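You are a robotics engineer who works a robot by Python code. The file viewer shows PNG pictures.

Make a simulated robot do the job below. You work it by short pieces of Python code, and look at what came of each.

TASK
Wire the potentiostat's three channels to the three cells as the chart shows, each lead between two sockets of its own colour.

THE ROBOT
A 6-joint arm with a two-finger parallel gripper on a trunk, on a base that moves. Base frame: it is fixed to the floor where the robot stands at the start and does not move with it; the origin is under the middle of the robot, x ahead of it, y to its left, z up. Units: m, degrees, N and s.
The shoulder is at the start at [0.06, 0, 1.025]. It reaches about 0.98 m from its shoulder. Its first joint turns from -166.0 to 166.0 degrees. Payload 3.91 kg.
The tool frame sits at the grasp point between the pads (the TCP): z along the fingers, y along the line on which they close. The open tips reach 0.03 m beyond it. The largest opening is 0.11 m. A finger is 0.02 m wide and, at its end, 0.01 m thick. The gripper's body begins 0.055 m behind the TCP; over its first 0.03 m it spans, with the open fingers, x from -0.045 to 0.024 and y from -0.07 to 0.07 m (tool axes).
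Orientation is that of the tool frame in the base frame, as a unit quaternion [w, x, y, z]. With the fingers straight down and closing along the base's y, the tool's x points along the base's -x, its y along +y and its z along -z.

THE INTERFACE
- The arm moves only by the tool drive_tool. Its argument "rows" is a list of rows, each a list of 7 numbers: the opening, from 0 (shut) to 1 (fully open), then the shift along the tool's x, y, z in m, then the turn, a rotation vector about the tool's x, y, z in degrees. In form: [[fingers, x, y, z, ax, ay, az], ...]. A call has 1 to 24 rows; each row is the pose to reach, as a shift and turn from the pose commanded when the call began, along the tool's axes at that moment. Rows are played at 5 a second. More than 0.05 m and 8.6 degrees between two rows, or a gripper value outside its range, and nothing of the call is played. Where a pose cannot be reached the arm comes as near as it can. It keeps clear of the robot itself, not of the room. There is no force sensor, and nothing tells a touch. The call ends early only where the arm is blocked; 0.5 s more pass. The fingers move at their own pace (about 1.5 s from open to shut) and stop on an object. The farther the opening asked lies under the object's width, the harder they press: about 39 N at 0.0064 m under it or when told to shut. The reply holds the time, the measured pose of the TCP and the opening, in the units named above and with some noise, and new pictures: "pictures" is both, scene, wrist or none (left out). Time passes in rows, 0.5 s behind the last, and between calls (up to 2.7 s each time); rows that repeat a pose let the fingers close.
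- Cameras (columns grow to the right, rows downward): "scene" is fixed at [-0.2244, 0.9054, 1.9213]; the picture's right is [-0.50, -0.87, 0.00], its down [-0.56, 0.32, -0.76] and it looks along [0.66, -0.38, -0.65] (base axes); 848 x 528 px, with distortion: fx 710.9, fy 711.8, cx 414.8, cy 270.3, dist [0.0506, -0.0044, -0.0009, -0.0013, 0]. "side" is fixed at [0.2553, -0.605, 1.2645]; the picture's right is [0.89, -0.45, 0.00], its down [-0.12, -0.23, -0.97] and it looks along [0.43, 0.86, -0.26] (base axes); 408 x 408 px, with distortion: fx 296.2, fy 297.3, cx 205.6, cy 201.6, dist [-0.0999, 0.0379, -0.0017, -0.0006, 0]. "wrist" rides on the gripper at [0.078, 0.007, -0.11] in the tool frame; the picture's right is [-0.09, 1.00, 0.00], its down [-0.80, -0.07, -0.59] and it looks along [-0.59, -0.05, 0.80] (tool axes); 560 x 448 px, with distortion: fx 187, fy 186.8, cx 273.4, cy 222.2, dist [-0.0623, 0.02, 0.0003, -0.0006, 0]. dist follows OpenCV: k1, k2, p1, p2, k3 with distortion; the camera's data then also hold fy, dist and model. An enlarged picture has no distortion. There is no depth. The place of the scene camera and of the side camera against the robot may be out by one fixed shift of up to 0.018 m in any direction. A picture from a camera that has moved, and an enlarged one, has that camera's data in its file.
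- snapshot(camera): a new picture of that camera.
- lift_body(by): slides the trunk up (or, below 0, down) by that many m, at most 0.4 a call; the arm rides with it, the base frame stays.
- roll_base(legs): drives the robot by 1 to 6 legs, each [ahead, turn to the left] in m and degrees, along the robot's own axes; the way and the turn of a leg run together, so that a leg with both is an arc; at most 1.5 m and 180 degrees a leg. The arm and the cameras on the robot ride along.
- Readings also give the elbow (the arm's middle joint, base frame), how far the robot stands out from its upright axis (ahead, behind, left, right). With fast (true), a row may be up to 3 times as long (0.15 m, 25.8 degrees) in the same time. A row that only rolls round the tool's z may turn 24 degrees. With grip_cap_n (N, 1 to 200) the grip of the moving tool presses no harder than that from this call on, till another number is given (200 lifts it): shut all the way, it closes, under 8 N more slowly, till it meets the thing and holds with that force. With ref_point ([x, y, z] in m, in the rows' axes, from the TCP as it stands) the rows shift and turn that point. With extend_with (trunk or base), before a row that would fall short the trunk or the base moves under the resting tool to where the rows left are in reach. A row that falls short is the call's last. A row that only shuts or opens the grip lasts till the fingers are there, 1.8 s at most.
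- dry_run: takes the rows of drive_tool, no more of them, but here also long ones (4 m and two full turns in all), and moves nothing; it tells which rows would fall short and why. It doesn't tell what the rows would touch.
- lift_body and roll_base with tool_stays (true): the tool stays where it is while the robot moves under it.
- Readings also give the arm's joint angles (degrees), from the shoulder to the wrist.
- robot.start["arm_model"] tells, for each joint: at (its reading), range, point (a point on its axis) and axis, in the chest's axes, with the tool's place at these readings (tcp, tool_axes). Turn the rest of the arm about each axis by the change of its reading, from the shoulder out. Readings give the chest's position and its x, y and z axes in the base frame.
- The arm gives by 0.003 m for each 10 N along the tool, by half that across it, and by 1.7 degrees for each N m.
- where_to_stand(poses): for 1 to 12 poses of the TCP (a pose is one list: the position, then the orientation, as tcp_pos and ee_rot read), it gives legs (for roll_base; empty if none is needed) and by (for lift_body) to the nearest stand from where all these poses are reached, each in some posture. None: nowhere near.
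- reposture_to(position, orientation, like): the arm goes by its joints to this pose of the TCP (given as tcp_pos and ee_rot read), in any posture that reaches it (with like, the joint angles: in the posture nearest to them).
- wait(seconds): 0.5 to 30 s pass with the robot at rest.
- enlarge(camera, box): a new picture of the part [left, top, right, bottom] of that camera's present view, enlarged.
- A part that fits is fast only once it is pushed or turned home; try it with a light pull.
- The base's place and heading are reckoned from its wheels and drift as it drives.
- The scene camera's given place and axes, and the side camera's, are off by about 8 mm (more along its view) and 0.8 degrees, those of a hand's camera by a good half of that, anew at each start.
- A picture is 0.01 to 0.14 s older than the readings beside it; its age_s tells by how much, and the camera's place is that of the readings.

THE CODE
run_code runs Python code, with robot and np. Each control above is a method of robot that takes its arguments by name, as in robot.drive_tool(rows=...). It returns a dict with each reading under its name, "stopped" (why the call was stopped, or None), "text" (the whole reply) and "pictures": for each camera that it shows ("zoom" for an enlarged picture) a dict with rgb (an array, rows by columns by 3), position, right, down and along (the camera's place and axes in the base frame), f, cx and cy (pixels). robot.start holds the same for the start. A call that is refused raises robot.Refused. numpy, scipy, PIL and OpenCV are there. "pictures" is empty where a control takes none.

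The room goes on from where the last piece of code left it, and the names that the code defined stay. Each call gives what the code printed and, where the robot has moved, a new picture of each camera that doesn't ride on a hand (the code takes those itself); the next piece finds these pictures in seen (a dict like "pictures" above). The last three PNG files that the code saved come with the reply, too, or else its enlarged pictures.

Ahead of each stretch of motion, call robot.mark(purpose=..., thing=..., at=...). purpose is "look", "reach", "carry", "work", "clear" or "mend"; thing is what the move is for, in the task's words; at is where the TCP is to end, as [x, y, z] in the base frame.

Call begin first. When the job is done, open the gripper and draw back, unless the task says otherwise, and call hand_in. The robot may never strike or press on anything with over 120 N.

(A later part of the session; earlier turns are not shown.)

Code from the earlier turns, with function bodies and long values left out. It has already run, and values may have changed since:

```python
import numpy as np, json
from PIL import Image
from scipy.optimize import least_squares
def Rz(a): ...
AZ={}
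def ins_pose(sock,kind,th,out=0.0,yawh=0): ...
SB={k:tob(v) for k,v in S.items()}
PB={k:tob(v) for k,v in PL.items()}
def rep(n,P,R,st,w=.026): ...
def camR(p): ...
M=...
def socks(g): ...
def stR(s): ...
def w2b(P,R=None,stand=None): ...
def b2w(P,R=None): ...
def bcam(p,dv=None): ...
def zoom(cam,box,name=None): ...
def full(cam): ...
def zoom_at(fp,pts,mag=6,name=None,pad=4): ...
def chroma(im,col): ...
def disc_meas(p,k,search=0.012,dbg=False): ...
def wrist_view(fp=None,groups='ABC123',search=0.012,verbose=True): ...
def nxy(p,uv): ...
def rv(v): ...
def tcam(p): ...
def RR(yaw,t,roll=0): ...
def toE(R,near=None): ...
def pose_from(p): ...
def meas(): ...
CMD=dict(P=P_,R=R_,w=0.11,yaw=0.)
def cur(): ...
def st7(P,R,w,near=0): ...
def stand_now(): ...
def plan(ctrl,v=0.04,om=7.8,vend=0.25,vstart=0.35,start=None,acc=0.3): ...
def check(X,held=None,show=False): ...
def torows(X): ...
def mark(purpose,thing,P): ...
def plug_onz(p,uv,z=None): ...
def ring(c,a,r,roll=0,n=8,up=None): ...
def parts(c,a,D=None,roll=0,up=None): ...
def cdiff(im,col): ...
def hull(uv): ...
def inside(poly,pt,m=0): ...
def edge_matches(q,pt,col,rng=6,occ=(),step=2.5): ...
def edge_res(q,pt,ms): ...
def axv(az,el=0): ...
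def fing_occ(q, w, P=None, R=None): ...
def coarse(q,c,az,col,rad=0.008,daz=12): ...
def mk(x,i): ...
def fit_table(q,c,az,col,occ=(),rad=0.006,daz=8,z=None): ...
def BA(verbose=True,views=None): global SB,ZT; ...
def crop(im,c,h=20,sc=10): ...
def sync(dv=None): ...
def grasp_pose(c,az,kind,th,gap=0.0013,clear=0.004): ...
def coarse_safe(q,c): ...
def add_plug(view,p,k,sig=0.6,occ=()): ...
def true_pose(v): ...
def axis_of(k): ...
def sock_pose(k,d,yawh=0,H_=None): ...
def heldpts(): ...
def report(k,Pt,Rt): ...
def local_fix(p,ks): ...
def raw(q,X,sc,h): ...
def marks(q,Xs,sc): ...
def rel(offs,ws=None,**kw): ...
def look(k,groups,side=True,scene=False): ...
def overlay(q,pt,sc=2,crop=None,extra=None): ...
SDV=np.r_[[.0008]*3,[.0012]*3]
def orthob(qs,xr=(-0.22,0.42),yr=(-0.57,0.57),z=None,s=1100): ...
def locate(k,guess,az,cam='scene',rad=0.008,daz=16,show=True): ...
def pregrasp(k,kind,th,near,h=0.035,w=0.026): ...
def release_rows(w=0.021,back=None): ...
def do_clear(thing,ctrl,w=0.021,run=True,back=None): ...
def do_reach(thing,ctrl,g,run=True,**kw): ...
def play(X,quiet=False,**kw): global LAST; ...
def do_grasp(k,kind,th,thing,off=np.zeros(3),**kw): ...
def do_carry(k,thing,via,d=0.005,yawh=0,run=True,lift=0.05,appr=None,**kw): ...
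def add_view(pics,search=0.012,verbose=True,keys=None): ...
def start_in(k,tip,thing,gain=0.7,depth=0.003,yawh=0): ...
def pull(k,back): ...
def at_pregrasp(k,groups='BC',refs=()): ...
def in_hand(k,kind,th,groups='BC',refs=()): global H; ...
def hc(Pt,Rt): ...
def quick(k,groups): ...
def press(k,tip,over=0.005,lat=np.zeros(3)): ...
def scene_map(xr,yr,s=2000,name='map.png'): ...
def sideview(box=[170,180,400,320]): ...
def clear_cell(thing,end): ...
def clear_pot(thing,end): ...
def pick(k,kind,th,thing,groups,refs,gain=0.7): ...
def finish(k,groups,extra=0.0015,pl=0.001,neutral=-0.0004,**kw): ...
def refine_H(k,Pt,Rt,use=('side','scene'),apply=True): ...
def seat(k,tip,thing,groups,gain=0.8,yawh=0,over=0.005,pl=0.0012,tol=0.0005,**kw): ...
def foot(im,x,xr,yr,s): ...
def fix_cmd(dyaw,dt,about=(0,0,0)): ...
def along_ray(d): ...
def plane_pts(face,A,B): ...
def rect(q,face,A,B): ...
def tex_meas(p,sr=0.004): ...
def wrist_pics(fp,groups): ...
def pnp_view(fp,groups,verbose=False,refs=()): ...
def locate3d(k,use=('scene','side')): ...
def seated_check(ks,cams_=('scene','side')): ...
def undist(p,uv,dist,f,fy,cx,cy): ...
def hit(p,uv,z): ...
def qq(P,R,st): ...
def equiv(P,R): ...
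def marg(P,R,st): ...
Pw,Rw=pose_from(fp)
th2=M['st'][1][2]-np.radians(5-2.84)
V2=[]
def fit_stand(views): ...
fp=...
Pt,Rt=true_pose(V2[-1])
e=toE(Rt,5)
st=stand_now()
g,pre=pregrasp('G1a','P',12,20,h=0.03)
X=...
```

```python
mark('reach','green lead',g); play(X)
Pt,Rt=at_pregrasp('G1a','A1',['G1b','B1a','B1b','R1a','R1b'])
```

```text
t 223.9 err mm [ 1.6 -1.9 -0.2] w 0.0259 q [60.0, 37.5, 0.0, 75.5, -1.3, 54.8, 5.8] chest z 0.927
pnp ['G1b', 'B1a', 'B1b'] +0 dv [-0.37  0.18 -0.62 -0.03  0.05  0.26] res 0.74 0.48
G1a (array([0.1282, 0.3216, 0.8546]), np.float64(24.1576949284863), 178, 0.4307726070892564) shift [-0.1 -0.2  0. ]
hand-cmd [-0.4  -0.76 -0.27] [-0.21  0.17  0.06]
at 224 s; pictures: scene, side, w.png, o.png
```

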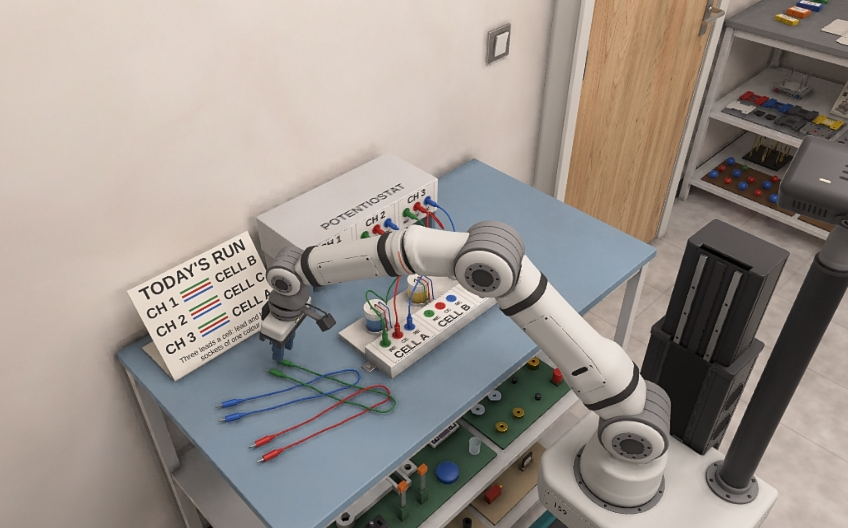

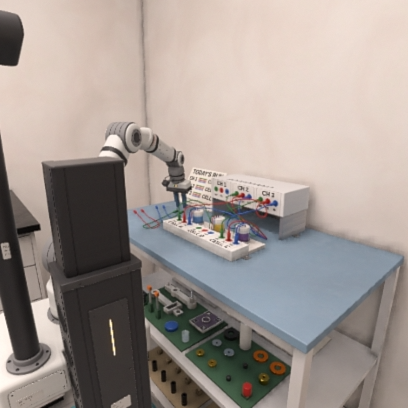

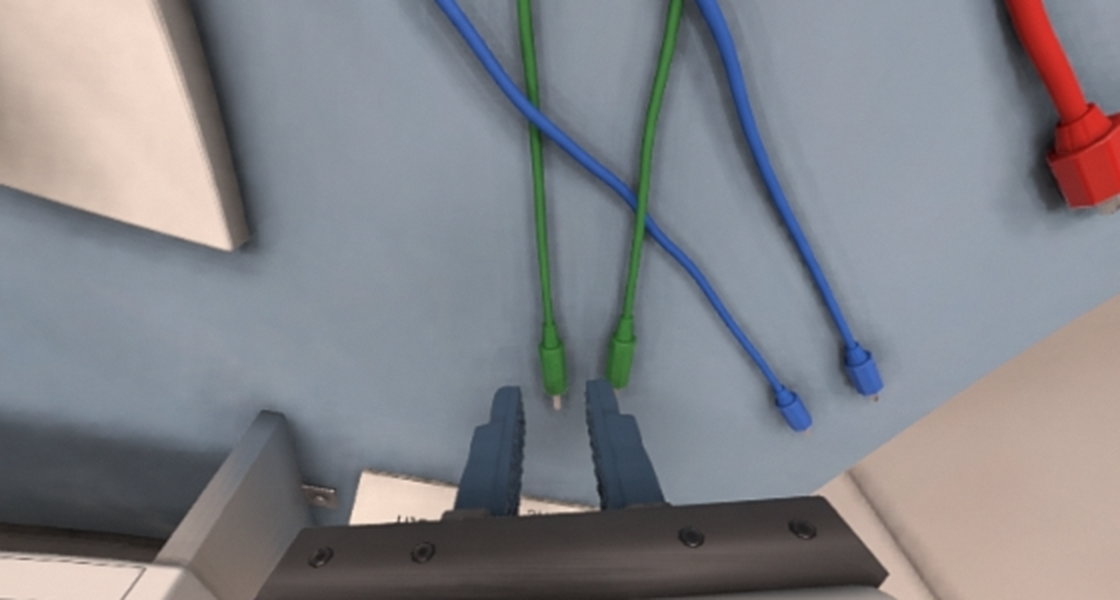

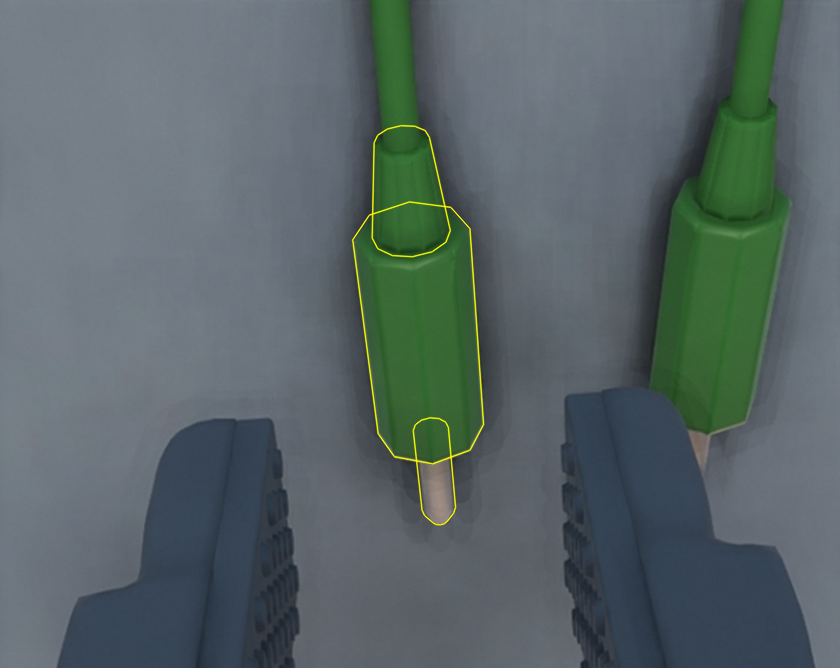

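```python
def do_grasp(k,kind,th,thing,off=np.zeros(3),w=None,**kw):
    P,R=grasp_pose(PB[k],AZ[k],kind,th,**kw); g=st7(P-off,R,w or CMD['w'],CMD['yaw']); x0=cur()
    mid=g.copy(); mid[2]=g[2]+0.5*(x0[2]-g[2])
    X=plan([mid,g],v=0.018,vend=0.2,vstart=0.4); X[:,6]=g[6]; cl=g.copy(); cl[6]=0
    X=np.vstack([X,cl]); mark('reach',thing,g); play(X); return g
g=do_grasp('G1a','P',12,'green lead',off=(Pt-cur()[:3])*0.7,w=0.021)
Pt,Rt=in_hand('G1a','P',12,'A1',['G1b','B1a','B1b'])
```

```text
t 225.7 err mm [1.1 0.8 1.5] w 0.0098 q [60.0, 39.1, 0.0, 77.3, -1.2, 51.4, 5.4] chest z 0.927
pnp ['G1b', 'B1a', 'B1b'] +0 dv [-0.42 -0.8  -0.48  0.17  0.38  0.52] res 1.09 0.72
hand-cmd [ 0.1  -0.14  0.96] [-0.2   0.19  0.04]
(array([0.1283, 0.3218, 0.8546]), np.float64(23.618720026787205), 65, 0.7562036649574758) shift [0.1  0.18 0.  ]
H [-0.84 -0.08 28.7 ] [-0.9774  0.      0.2112] ay -0.006
at 226 s; pictures: scene, side, o.png
```

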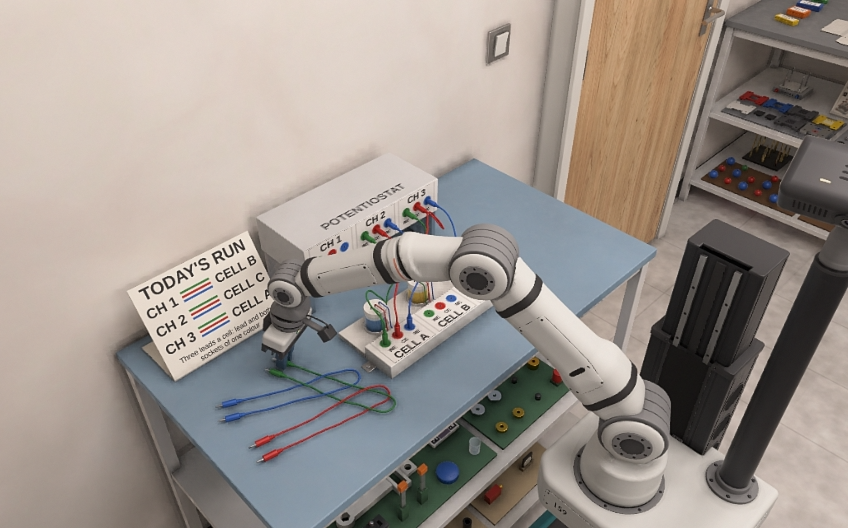

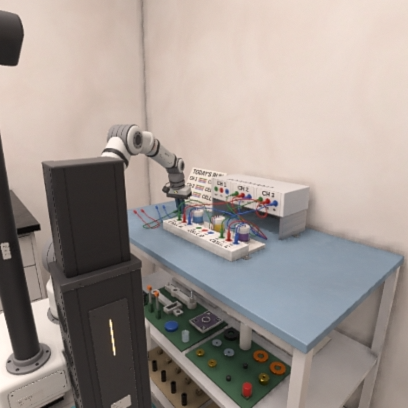

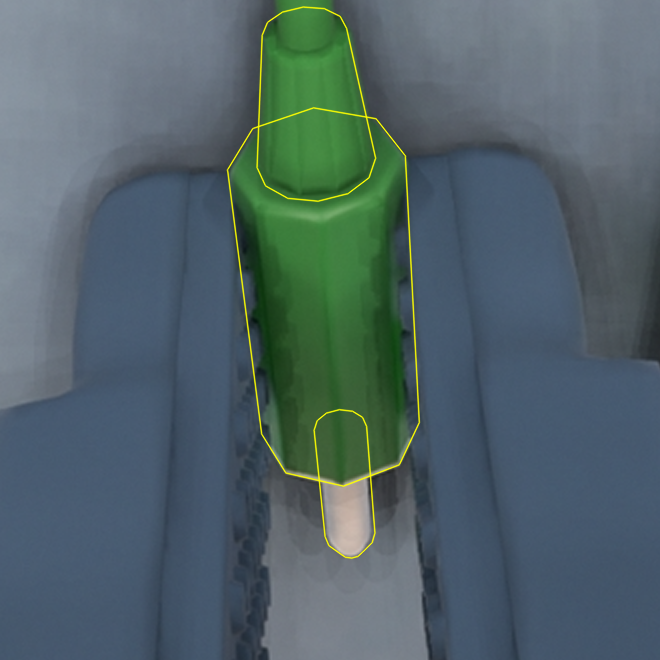

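```python
X=do_carry('1g','green lead',[[0.115,0.27,1.0,14,12]],d=0.005,appr=[-0.035,0.005,0.008],v=0.03)
Pt,Rt,tip=look('1g','12',scene=True); hc(Pt,Rt)
```

```text
rows 12 maxstep [2. 2. 0. 2. 0. 3. 2.] min|q6| 51.0 maxq4 77.0 end [73. 31.  0. 71. -3. 66. 16.]
{'fing': (0.0113, 'table', 0), 'body': (0.0375, 'pot', 4), 'arm': (0.1054, 'pot', 0), 'held': (0.005, 'pot', 11)}
t 228.6 err mm [1.6 0.  0.9] w 0.0095 q [73.4, 31.0, 0.0, 70.7, -3.5, 66.3, 16.2] chest z 0.927
pnp ['1r', '1b'] +7 dv [ 0.72 -0.97 -0.32  0.13 -0.15 -0.11] res 0.40 0.20
1g tip-socket mm [-5.58  1.26  0.39] axis [1.     0.0032 0.002 ]
side shift px [0.21 0.17] 2
scene shift px [ 0.26 -0.21] 1
   hand-cmd [-0.63  1.11  0.32] [0.18 0.12 0.09]
at 229 s; pictures: scene, side, o.png
```

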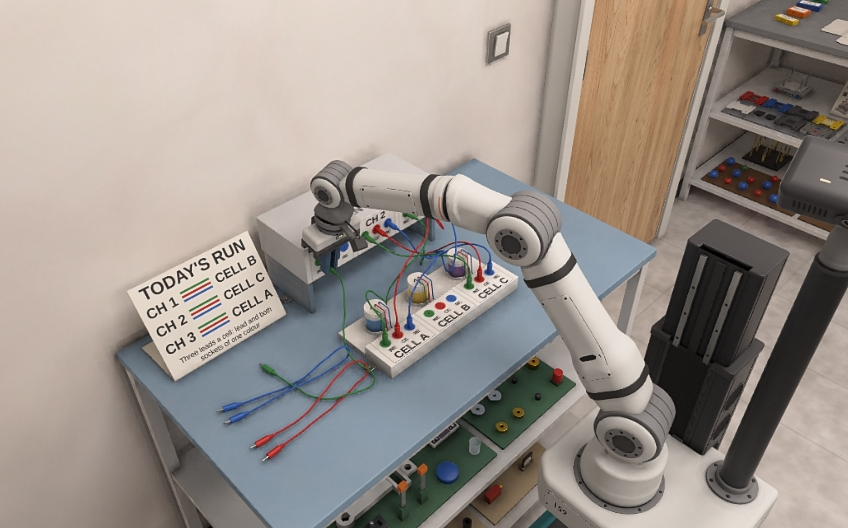

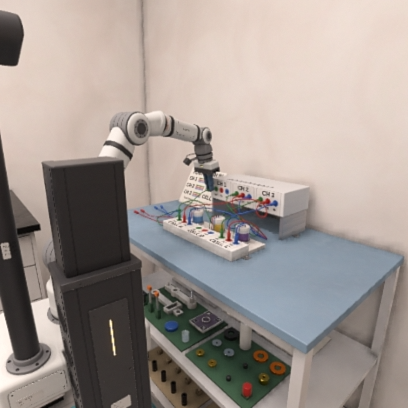

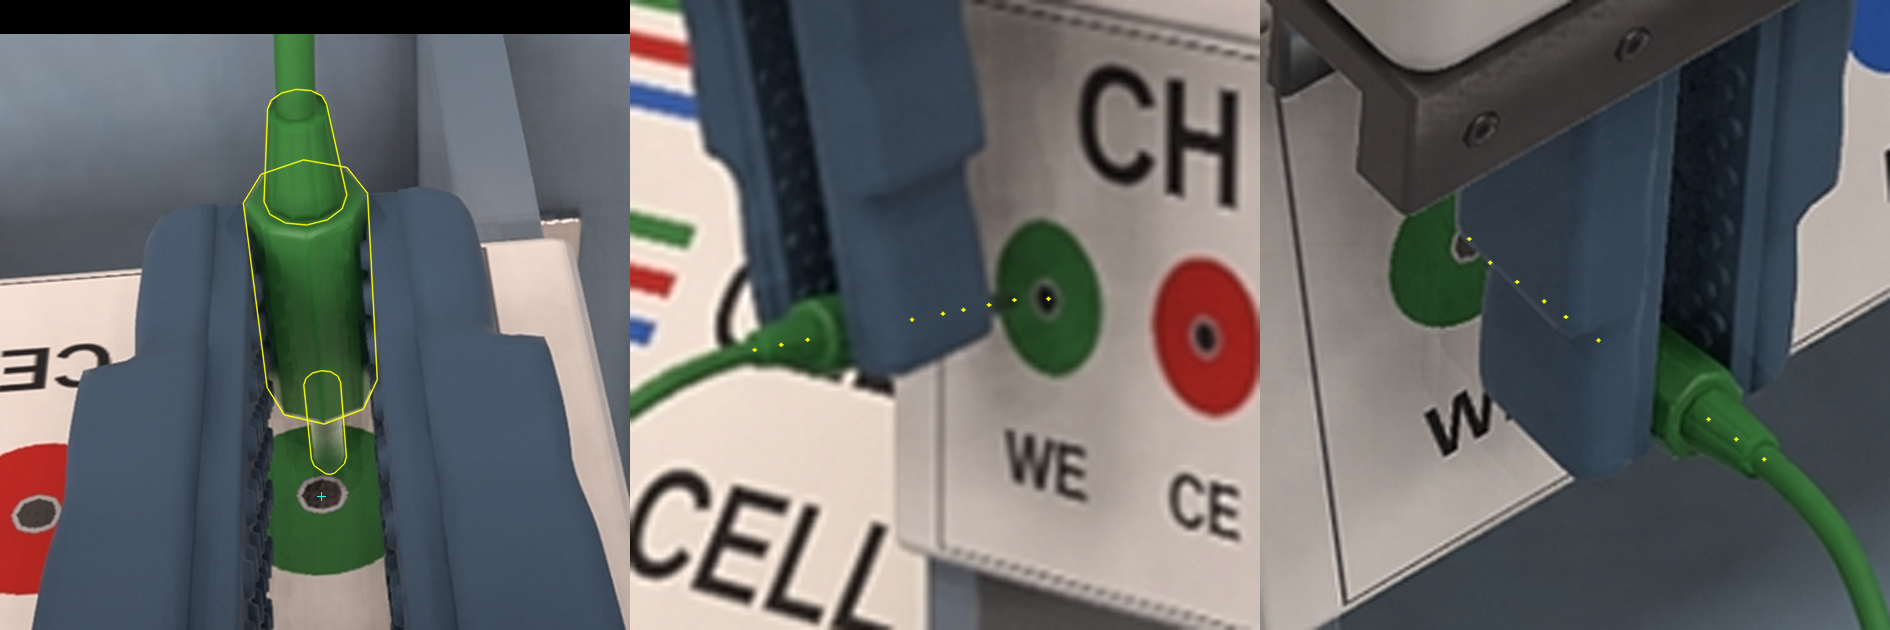

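```python
seat('1g',tip,'green lead','12',gain=0.85,pl=0.001)
scene_map((-0.15,0.25),(0.05,0.55),2600)
```

```text
pnp ['1r', '1b'] +7 dv [ 0.73 -0.95 -0.33  0.12 -0.14  0.05] res 0.38 0.19
1g tip-socket mm [-5.57  1.28  0.41] axis [1.     0.0031 0.002 ]
t 229.8 err mm [0.5 0.5 0.2] w 0.0095 q [73.8, 32.7, 0.0, 67.9, -3.3, 67.7, 15.7] chest z 0.927
pnp ['1r', '1b'] +8 dv [ 0.74  0.11 -1.31  0.03  0.09 -1.18] res 0.54 0.26
1g tip-socket mm [ 4.38 -0.05 -0.21] axis [ 1.      0.0012 -0.0015]
   hand-cmd [-0.16  0.96  0.17] [ 0.07 -0.09  0.03]
t 231.1 err mm [-2.8 -0.5  0.2] w 0.0095 q [74.1, 34.9, 0.0, 64.2, -3.0, 69.7, 15.2] chest z 0.9267
pnp ['1r', '1b'] +9 dv [-0.33 -0.86 -0.57  0.35  0.03 -1.13] res 0.39 0.23
1g tip-socket mm [14.33 -0.04 -0.32] axis [ 0.9999  0.0005 -0.0104]
   hand-cmd [-4.38  0.97  0.26] [ 0.03 -0.6   0.03]
t 232.0 err mm [ 2.2 -0.5 -0. ] w 0.0095 q [74.0, 34.3, 0.0, 65.1, -3.2, 68.9, 15.4] chest z 0.9269
pnp ['1r', '1b'] +9 dv [ 0.25 -0.47 -0.33 -0.17 -0.05 -1.03] res 0.61 0.27
1g tip-socket mm [14.15  0.04 -0.11] axis [ 1.      0.0014 -0.003 ]
side shift px [0.22 0.17] 2
   hand-cmd [0.45 0.99 0.22] [ 0.08 -0.17  0.1 ]
SEATED 1g
at 232 s; pictures: scene, side, o.png, map.png
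```

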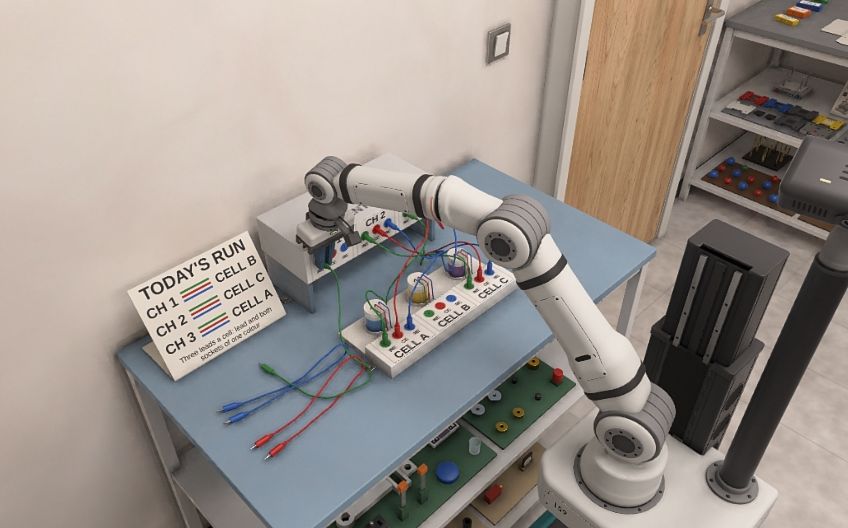

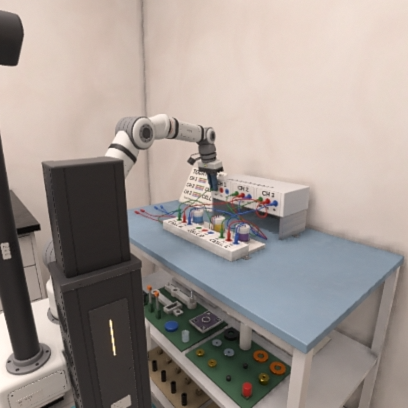

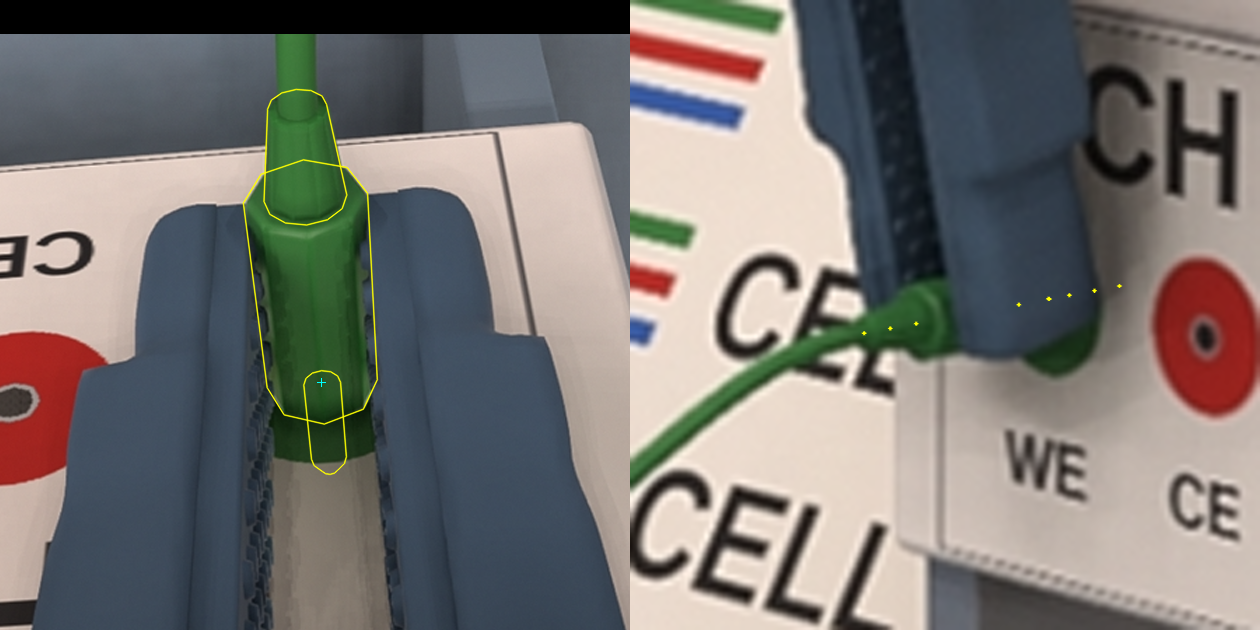

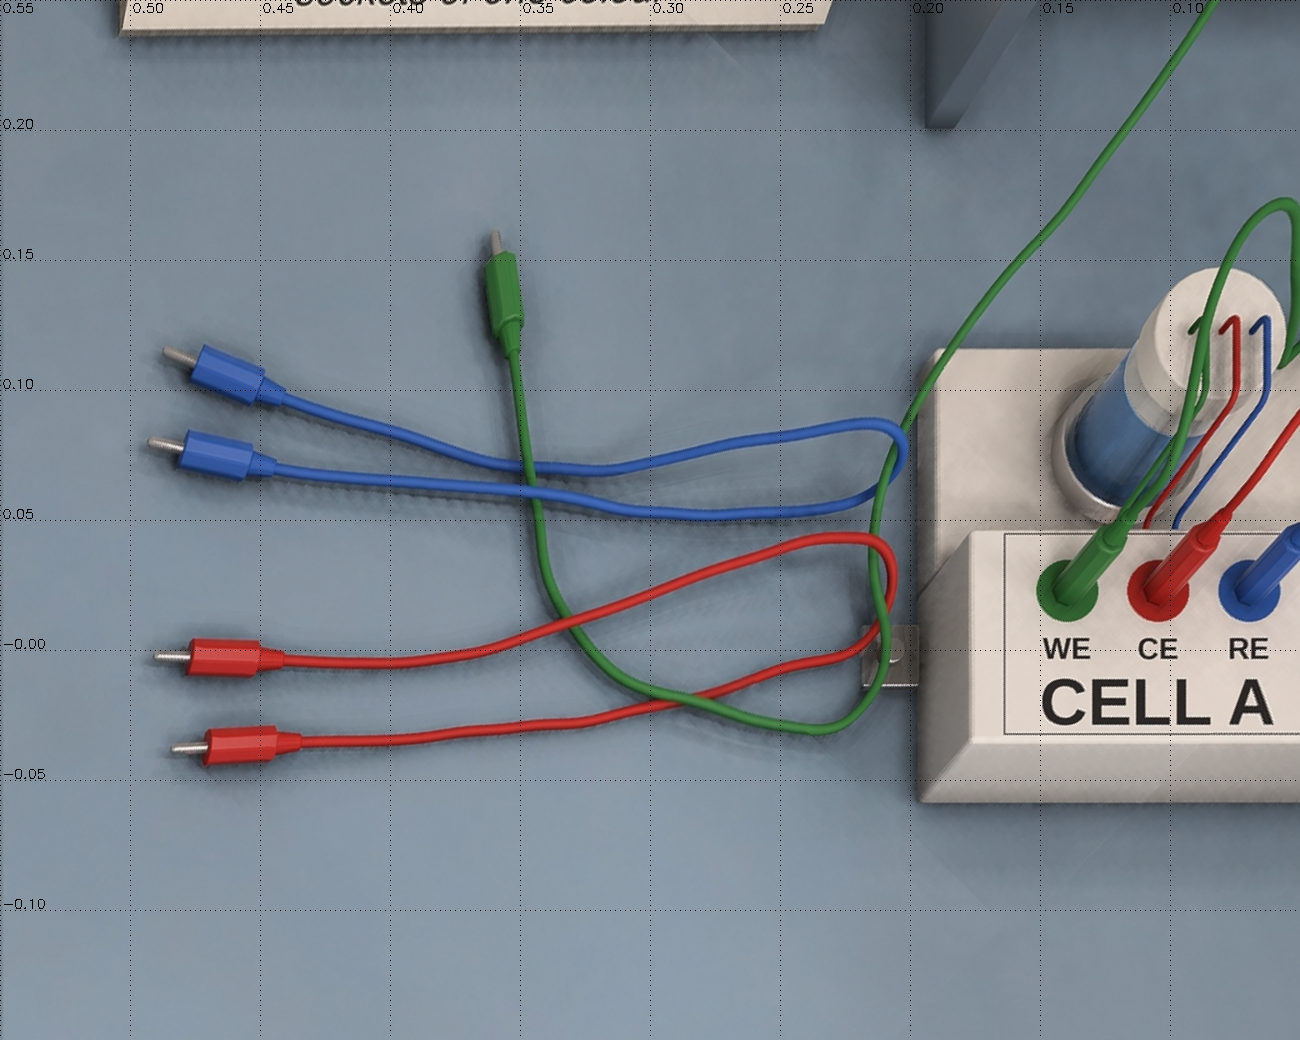

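```python
for k,c,az in [('G1b',(0.138,0.357),6),('B1a',(0.106,0.462),72),('B1b',(0.075,0.466),82),('R1a',(-0.003,0.464),89),('R1b',(-0.036,0.458),92)]:
    locate(k,c,az,show=(k=='B1b'))
g,pre=pregrasp('B1b','P',12,80,h=0.03); print(g)
x0=cur(); c1=[x0+[-0.012,0,.035,0,0,0,.021],np.r_[0.135,0.20,1.07,8,12,0,.024]]
do_clear('green lead',c1,run=False)
X=plan([np.r_[0.09,0.36,1.07,50,12,0,.024],np.r_[pre[:2],1.0,pre[3]-3,12,0,.024],np.r_[pre[:6],.024]+[0,0,.03,0,0,0,0],np.r_[pre[:6],.024]],start=c1[-1],om=8.3,vstart=0.5,vend=0.15); check(X)
```

```text
G1b scene (array([0.1359, 0.3559, 0.8546]), np.float64(8.079954669828282), 76, 0.36109657290610553)
B1a scene (array([0.1056, 0.4627, 0.8546]), np.float64(67.79115680598952), 97, 0.25288546930917466)
B1b scene (array([0.0747, 0.467 , 0.8546]), np.float64(77.74147285172174), 96, 0.28416021044117135)
R1a scene (array([-0.003 ,  0.4645,  0.8546]), np.float64(88.03875524293154), 102, 0.39117899729676975)
R1b scene (array([-0.0364,  0.458 ,  0.8546]), np.float64(93.00197019185791), 104, 0.42500492744630547)
[ 0.0732  0.46    0.8813 77.7415 12.      0.      0.026 ]
rows 6 maxstep [1. 2. 0. 0. 0. 2. 1.] min|q6| 69.0 maxq4 66.0 end [70. 28.  0. 66. -2. 74. 12.]
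{'fing': (0.0025, '1g', 0), 'body': (0.0432, 'pot', 0), 'arm': (0.1295, 'pot', 0)}
rows 13 maxstep [6. 6. 0. 2. 1. 5. 7.] min|q6| 65.0 maxq4 66.0 end [ 51.  46.   0.  61.   8.  65. -43.]
{'fing': (0.0313, 'table', 12), 'body': (0.1067, 'pot', 1), 'arm': (0.1792, 'table', 12)}
at 232 s; pictures: loc.png
```

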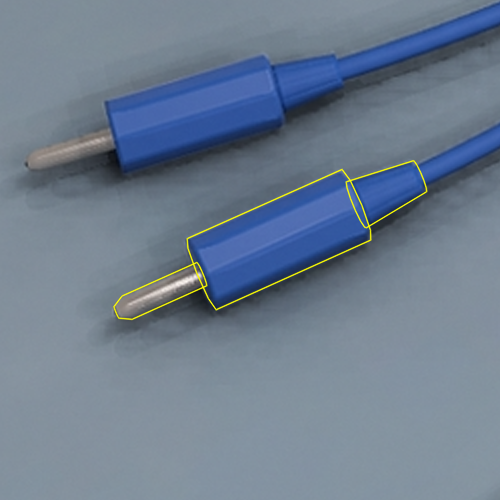

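```python
do_clear('green lead',c1)
mark('reach','blue lead',g); play(X)
Pt,Rt=at_pregrasp('B1b','A',['G1b','B1a','R1a','R1b'])
```

```text
rows 6 maxstep [1. 2. 0. 0. 0. 2. 1.] min|q6| 69.0 maxq4 66.0 end [70. 28.  0. 66. -2. 74. 12.]
{'fing': (0.0025, '1g', 0), 'body': (0.0432, 'pot', 0), 'arm': (0.1295, 'pot', 0)}
t 234.2 err mm [ 1.4 -0.5 -0.7] w 0.0242 q [69.8, 28.5, 0.0, 65.8, -2.0, 73.8, 11.2] chest z 0.927
t 237.2 err mm [0.8 0.5 2.2] w 0.0242 q [50.6, 45.6, 0.0, 60.5, 8.4, 64.6, -42.4] chest z 0.927
pnp ['G1b', 'B1a', 'R1a', 'R1b'] +0 dv [ 0.41 -0.48 -0.33  0.5   0.23 -0.48] res 1.24 0.61
B1b (array([0.075 , 0.4671, 0.8546]), np.float64(77.71235285859791), 177, 0.3883772845591366) shift [0.3 0.1 0. ]
hand-cmd [ 1.14 -0.48  1.69] [-0.32  0.06 -0.12]
at 237 s; pictures: scene, side, w.png, o.png
```

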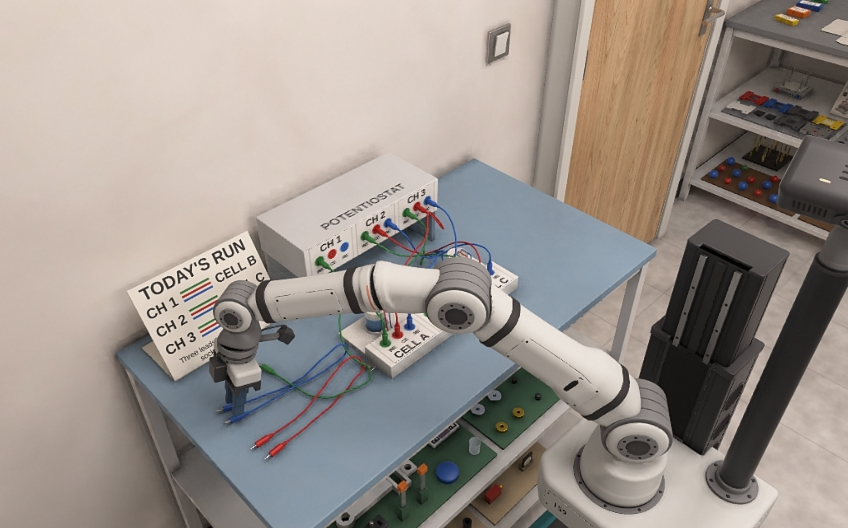

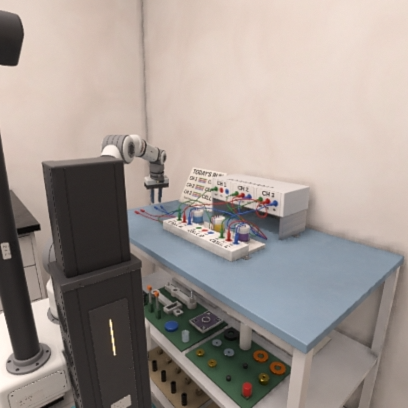

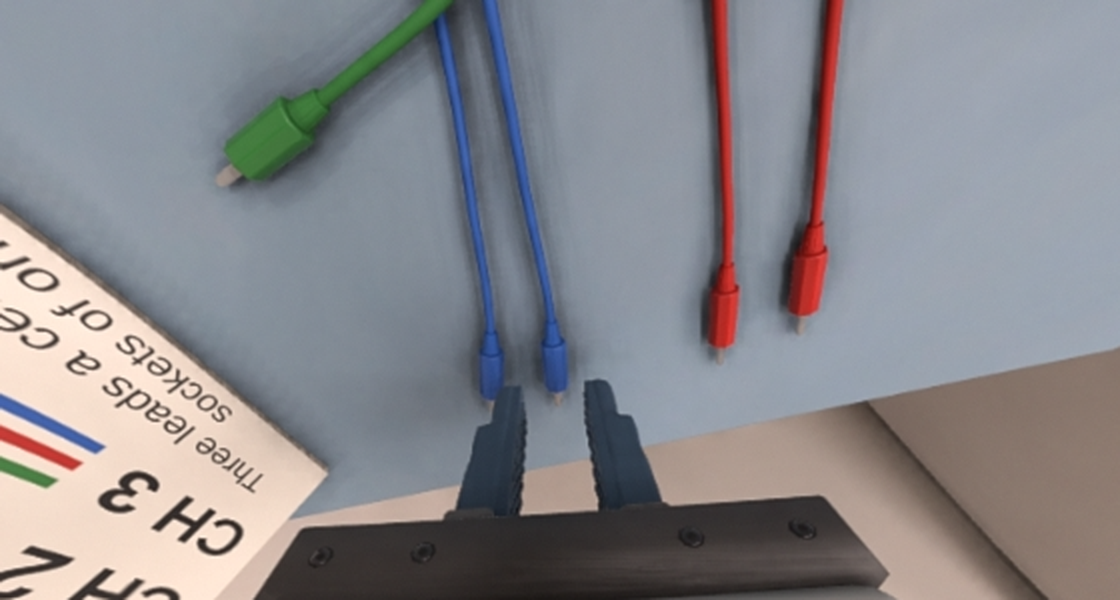

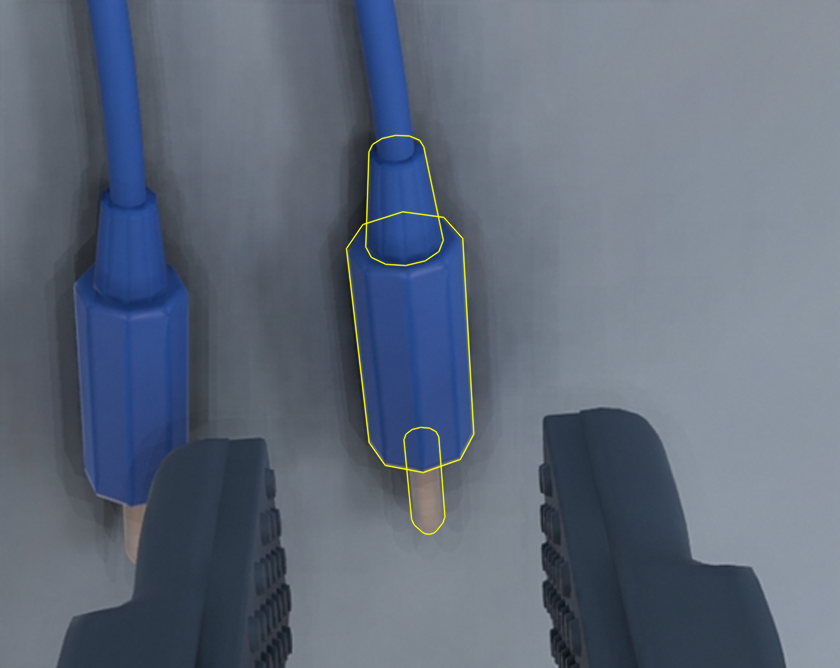

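```python
g=do_grasp('B1b','P',12,'blue lead',off=(Pt-cur()[:3])*0.7,w=0.020)
Pt,Rt=in_hand('B1b','P',12,'A',['G1b','B1a','R1a','R1b'])
via=[[0.085,0.40,1.0,62,12],[0.10,0.25,1.075,25,12],[0.125,0.11,1.075,3,12]]
X=do_carry('1b','blue lead',via,d=0.005,appr=[-0.02,0,0.025],run=False); print(X[:,:4].round(3))
```

```text
t 239.1 err mm [ 1.3 -0.7  1.4] w 0.0099 q [50.5, 46.8, 0.0, 63.2, 8.7, 60.6, -43.0] chest z 0.927
pnp ['B1a', 'R1a', 'R1b'] +0 dv [-0.91  0.79 -0.22 -0.14 -0.37  0.56] res 1.14 0.59
hand-cmd [0.28 0.36 0.85] [-0.23  0.13 -0.22]
(array([0.0743, 0.4663, 0.8546]), np.float64(77.49127964923079), 69, 0.7823700853274556) shift [-0.73 -0.86  0.  ]
H [ 0.02  0.01 26.99] [-0.9777  0.      0.2101] ay 0.0002
rows 16 maxstep [3. 3. 0. 2. 1. 2. 6.] min|q6| 61.0 maxq4 75.0 end [80. 29.  0. 74. -2. 65. 10.]
{'fing': (0.0139, 'table', 0), 'body': (0.0459, 'pot', 15), 'arm': (0.1347, 'pot', 15), 'held': (0.005, 'pot', 15)}
[[ 0.073  0.46   0.894 77.508]
 [ 0.074  0.454  0.919 76.001]
 [ 0.077  0.436  0.951 71.415]
 [ 0.082  0.409  0.98  64.598]
 [ 0.086  0.378  1.003 56.812]
 [ 0.09   0.345  1.024 48.671]
 [ 0.094  0.311  1.041 40.512]
 [ 0.099  0.275  1.056 32.384]
 [ 0.104  0.237  1.066 24.643]
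 [ 0.11   0.199  1.071 17.518]
 [ 0.117  0.16   1.071 10.981]
 [ 0.127  0.123  1.063  5.093]
 [ 0.139  0.1    1.044  1.379]
 [ 0.151  0.092  1.026  0.213]
 [ 0.16   0.091  1.014  0.011]
 [ 0.162  0.091  1.011  0.   ]]
at 239 s; pictures: scene, side, o.png
```

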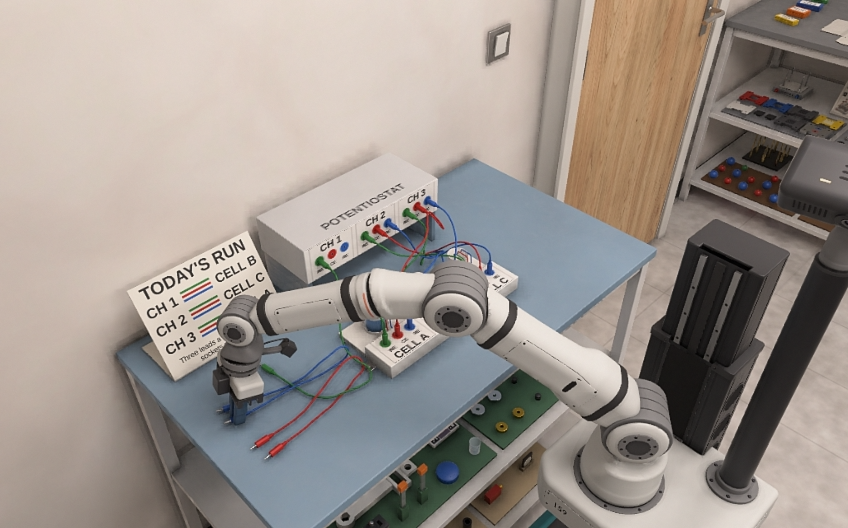

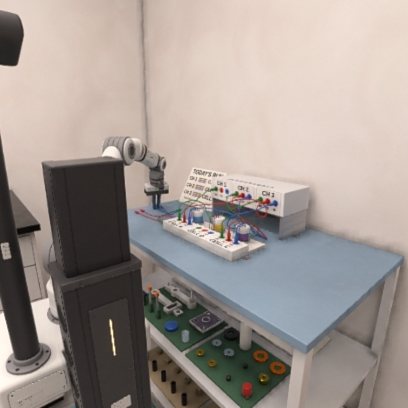

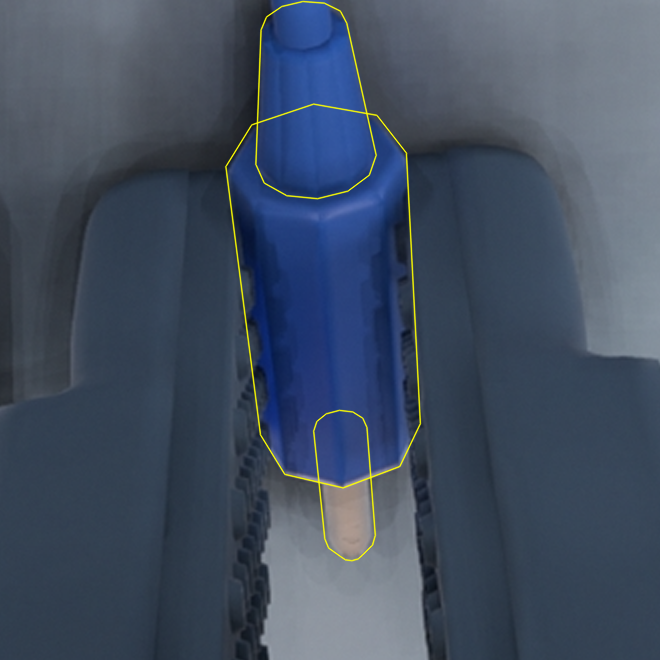

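```python
X=do_carry('1b','blue lead',via,d=0.005,appr=[-0.02,0,0.025])
Pt,Rt,tip=look('1b','12',scene=True); hc(Pt,Rt)
```

```text
rows 16 maxstep [3. 3. 0. 2. 1. 2. 6.] min|q6| 61.0 maxq4 75.0 end [80. 29.  0. 74. -2. 65. 10.]
{'fing': (0.0139, 'table', 0), 'body': (0.0459, 'pot', 15), 'arm': (0.1347, 'pot', 15), 'held': (0.005, 'pot', 15)}
t 242.8 err mm [2.8 0.3 1. ] w 0.0099 q [79.9, 29.4, 0.0, 73.3, -1.8, 65.4, 9.5] chest z 0.927
pnp ['1r'] +7 dv [-0.46 -0.51 -0.38  0.58  0.15 -0.35] res 1.22 0.42
1b tip-socket mm [-3.28  0.33  0.8 ] axis [ 1.     -0.0029 -0.0026]
scene shift px [ 0.08 -0.32] 1
   hand-cmd [1.79 0.34 0.88] [-0.17 -0.15  0.19]
at 243 s; pictures: scene, side, o.png
```

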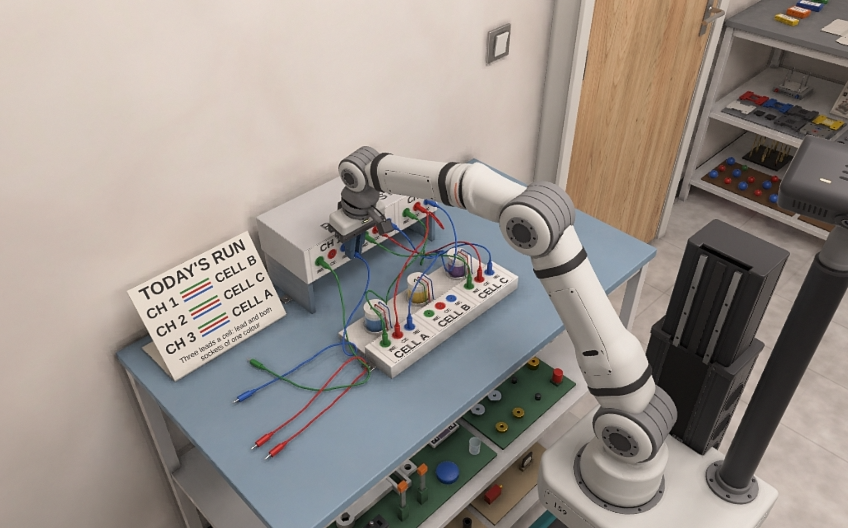

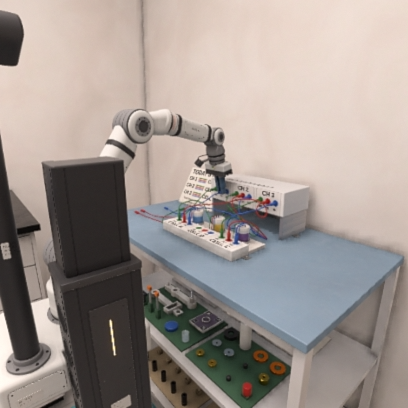

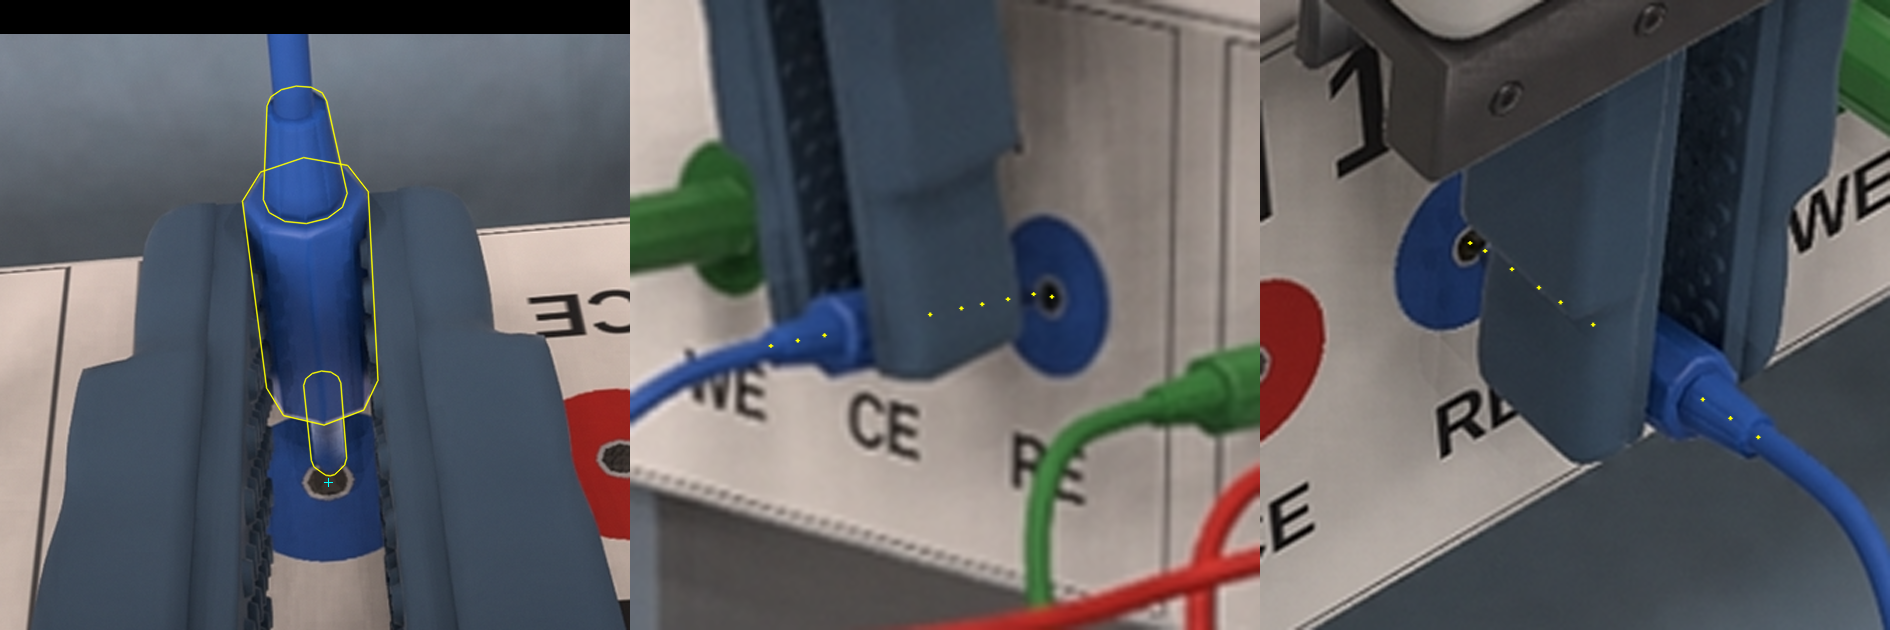

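```python
seat('1b',tip,'blue lead','12',gain=0.6,pl=0.001)
scene_map((-0.15,0.25),(0.05,0.55),2600)
```

```text
pnp ['1r'] +7 dv [-0.43 -0.52 -0.54  0.5   0.06 -0.17] res 1.00 0.35
1b tip-socket mm [-3.36  0.38  0.93] axis [ 1.     -0.003  -0.0023]
t 244.1 err mm [ 0.4 -0.4  2.3] w 0.0099 q [80.1, 30.4, 0.0, 71.8, -1.8, 65.9, 9.4] chest z 0.927
pnp ['1r'] +7 dv [ 0.82 -0.88 -0.15  0.38  0.57 -0.3 ] res 0.35 0.18
1b tip-socket mm [ 2.47 -0.02  0.38] axis [ 1.     -0.0037 -0.0042]
   hand-cmd [0.31 0.22 1.  ] [-0.22 -0.24  0.18]
t 245.3 err mm [-3.  -0.8  2. ] w 0.0099 q [80.2, 32.9, 0.0, 67.6, -1.7, 68.3, 9.2] chest z 0.9263
pnp ['1r'] +9 dv [ 0.57 -0.53 -1.04  0.23  0.23  0.08] res 0.20 0.11
1b tip-socket mm [13.46 -0.01  0.41] axis [ 0.9999 -0.0029 -0.0129]
   hand-cmd [-4.8  0.2  1.5] [-0.17 -0.74  0.14]
t 246.0 err mm [ 2.8 -0.8  1.6] w 0.0099 q [80.2, 32.0, 0.0, 69.1, -1.9, 66.7, 9.3] chest z 0.9262
pnp ['1r'] +9 dv [-0.27  0.64 -0.07 -0.01  0.22  0.03] res 0.36 0.18
1b tip-socket mm [13.5   0.01  0.43] axis [ 1.     -0.0047  0.001 ]
   hand-cmd [1.17 0.3  1.07] [-0.27  0.06  0.12]
SEATED 1b
at 246 s; pictures: scene, side, o.png, map.png
```

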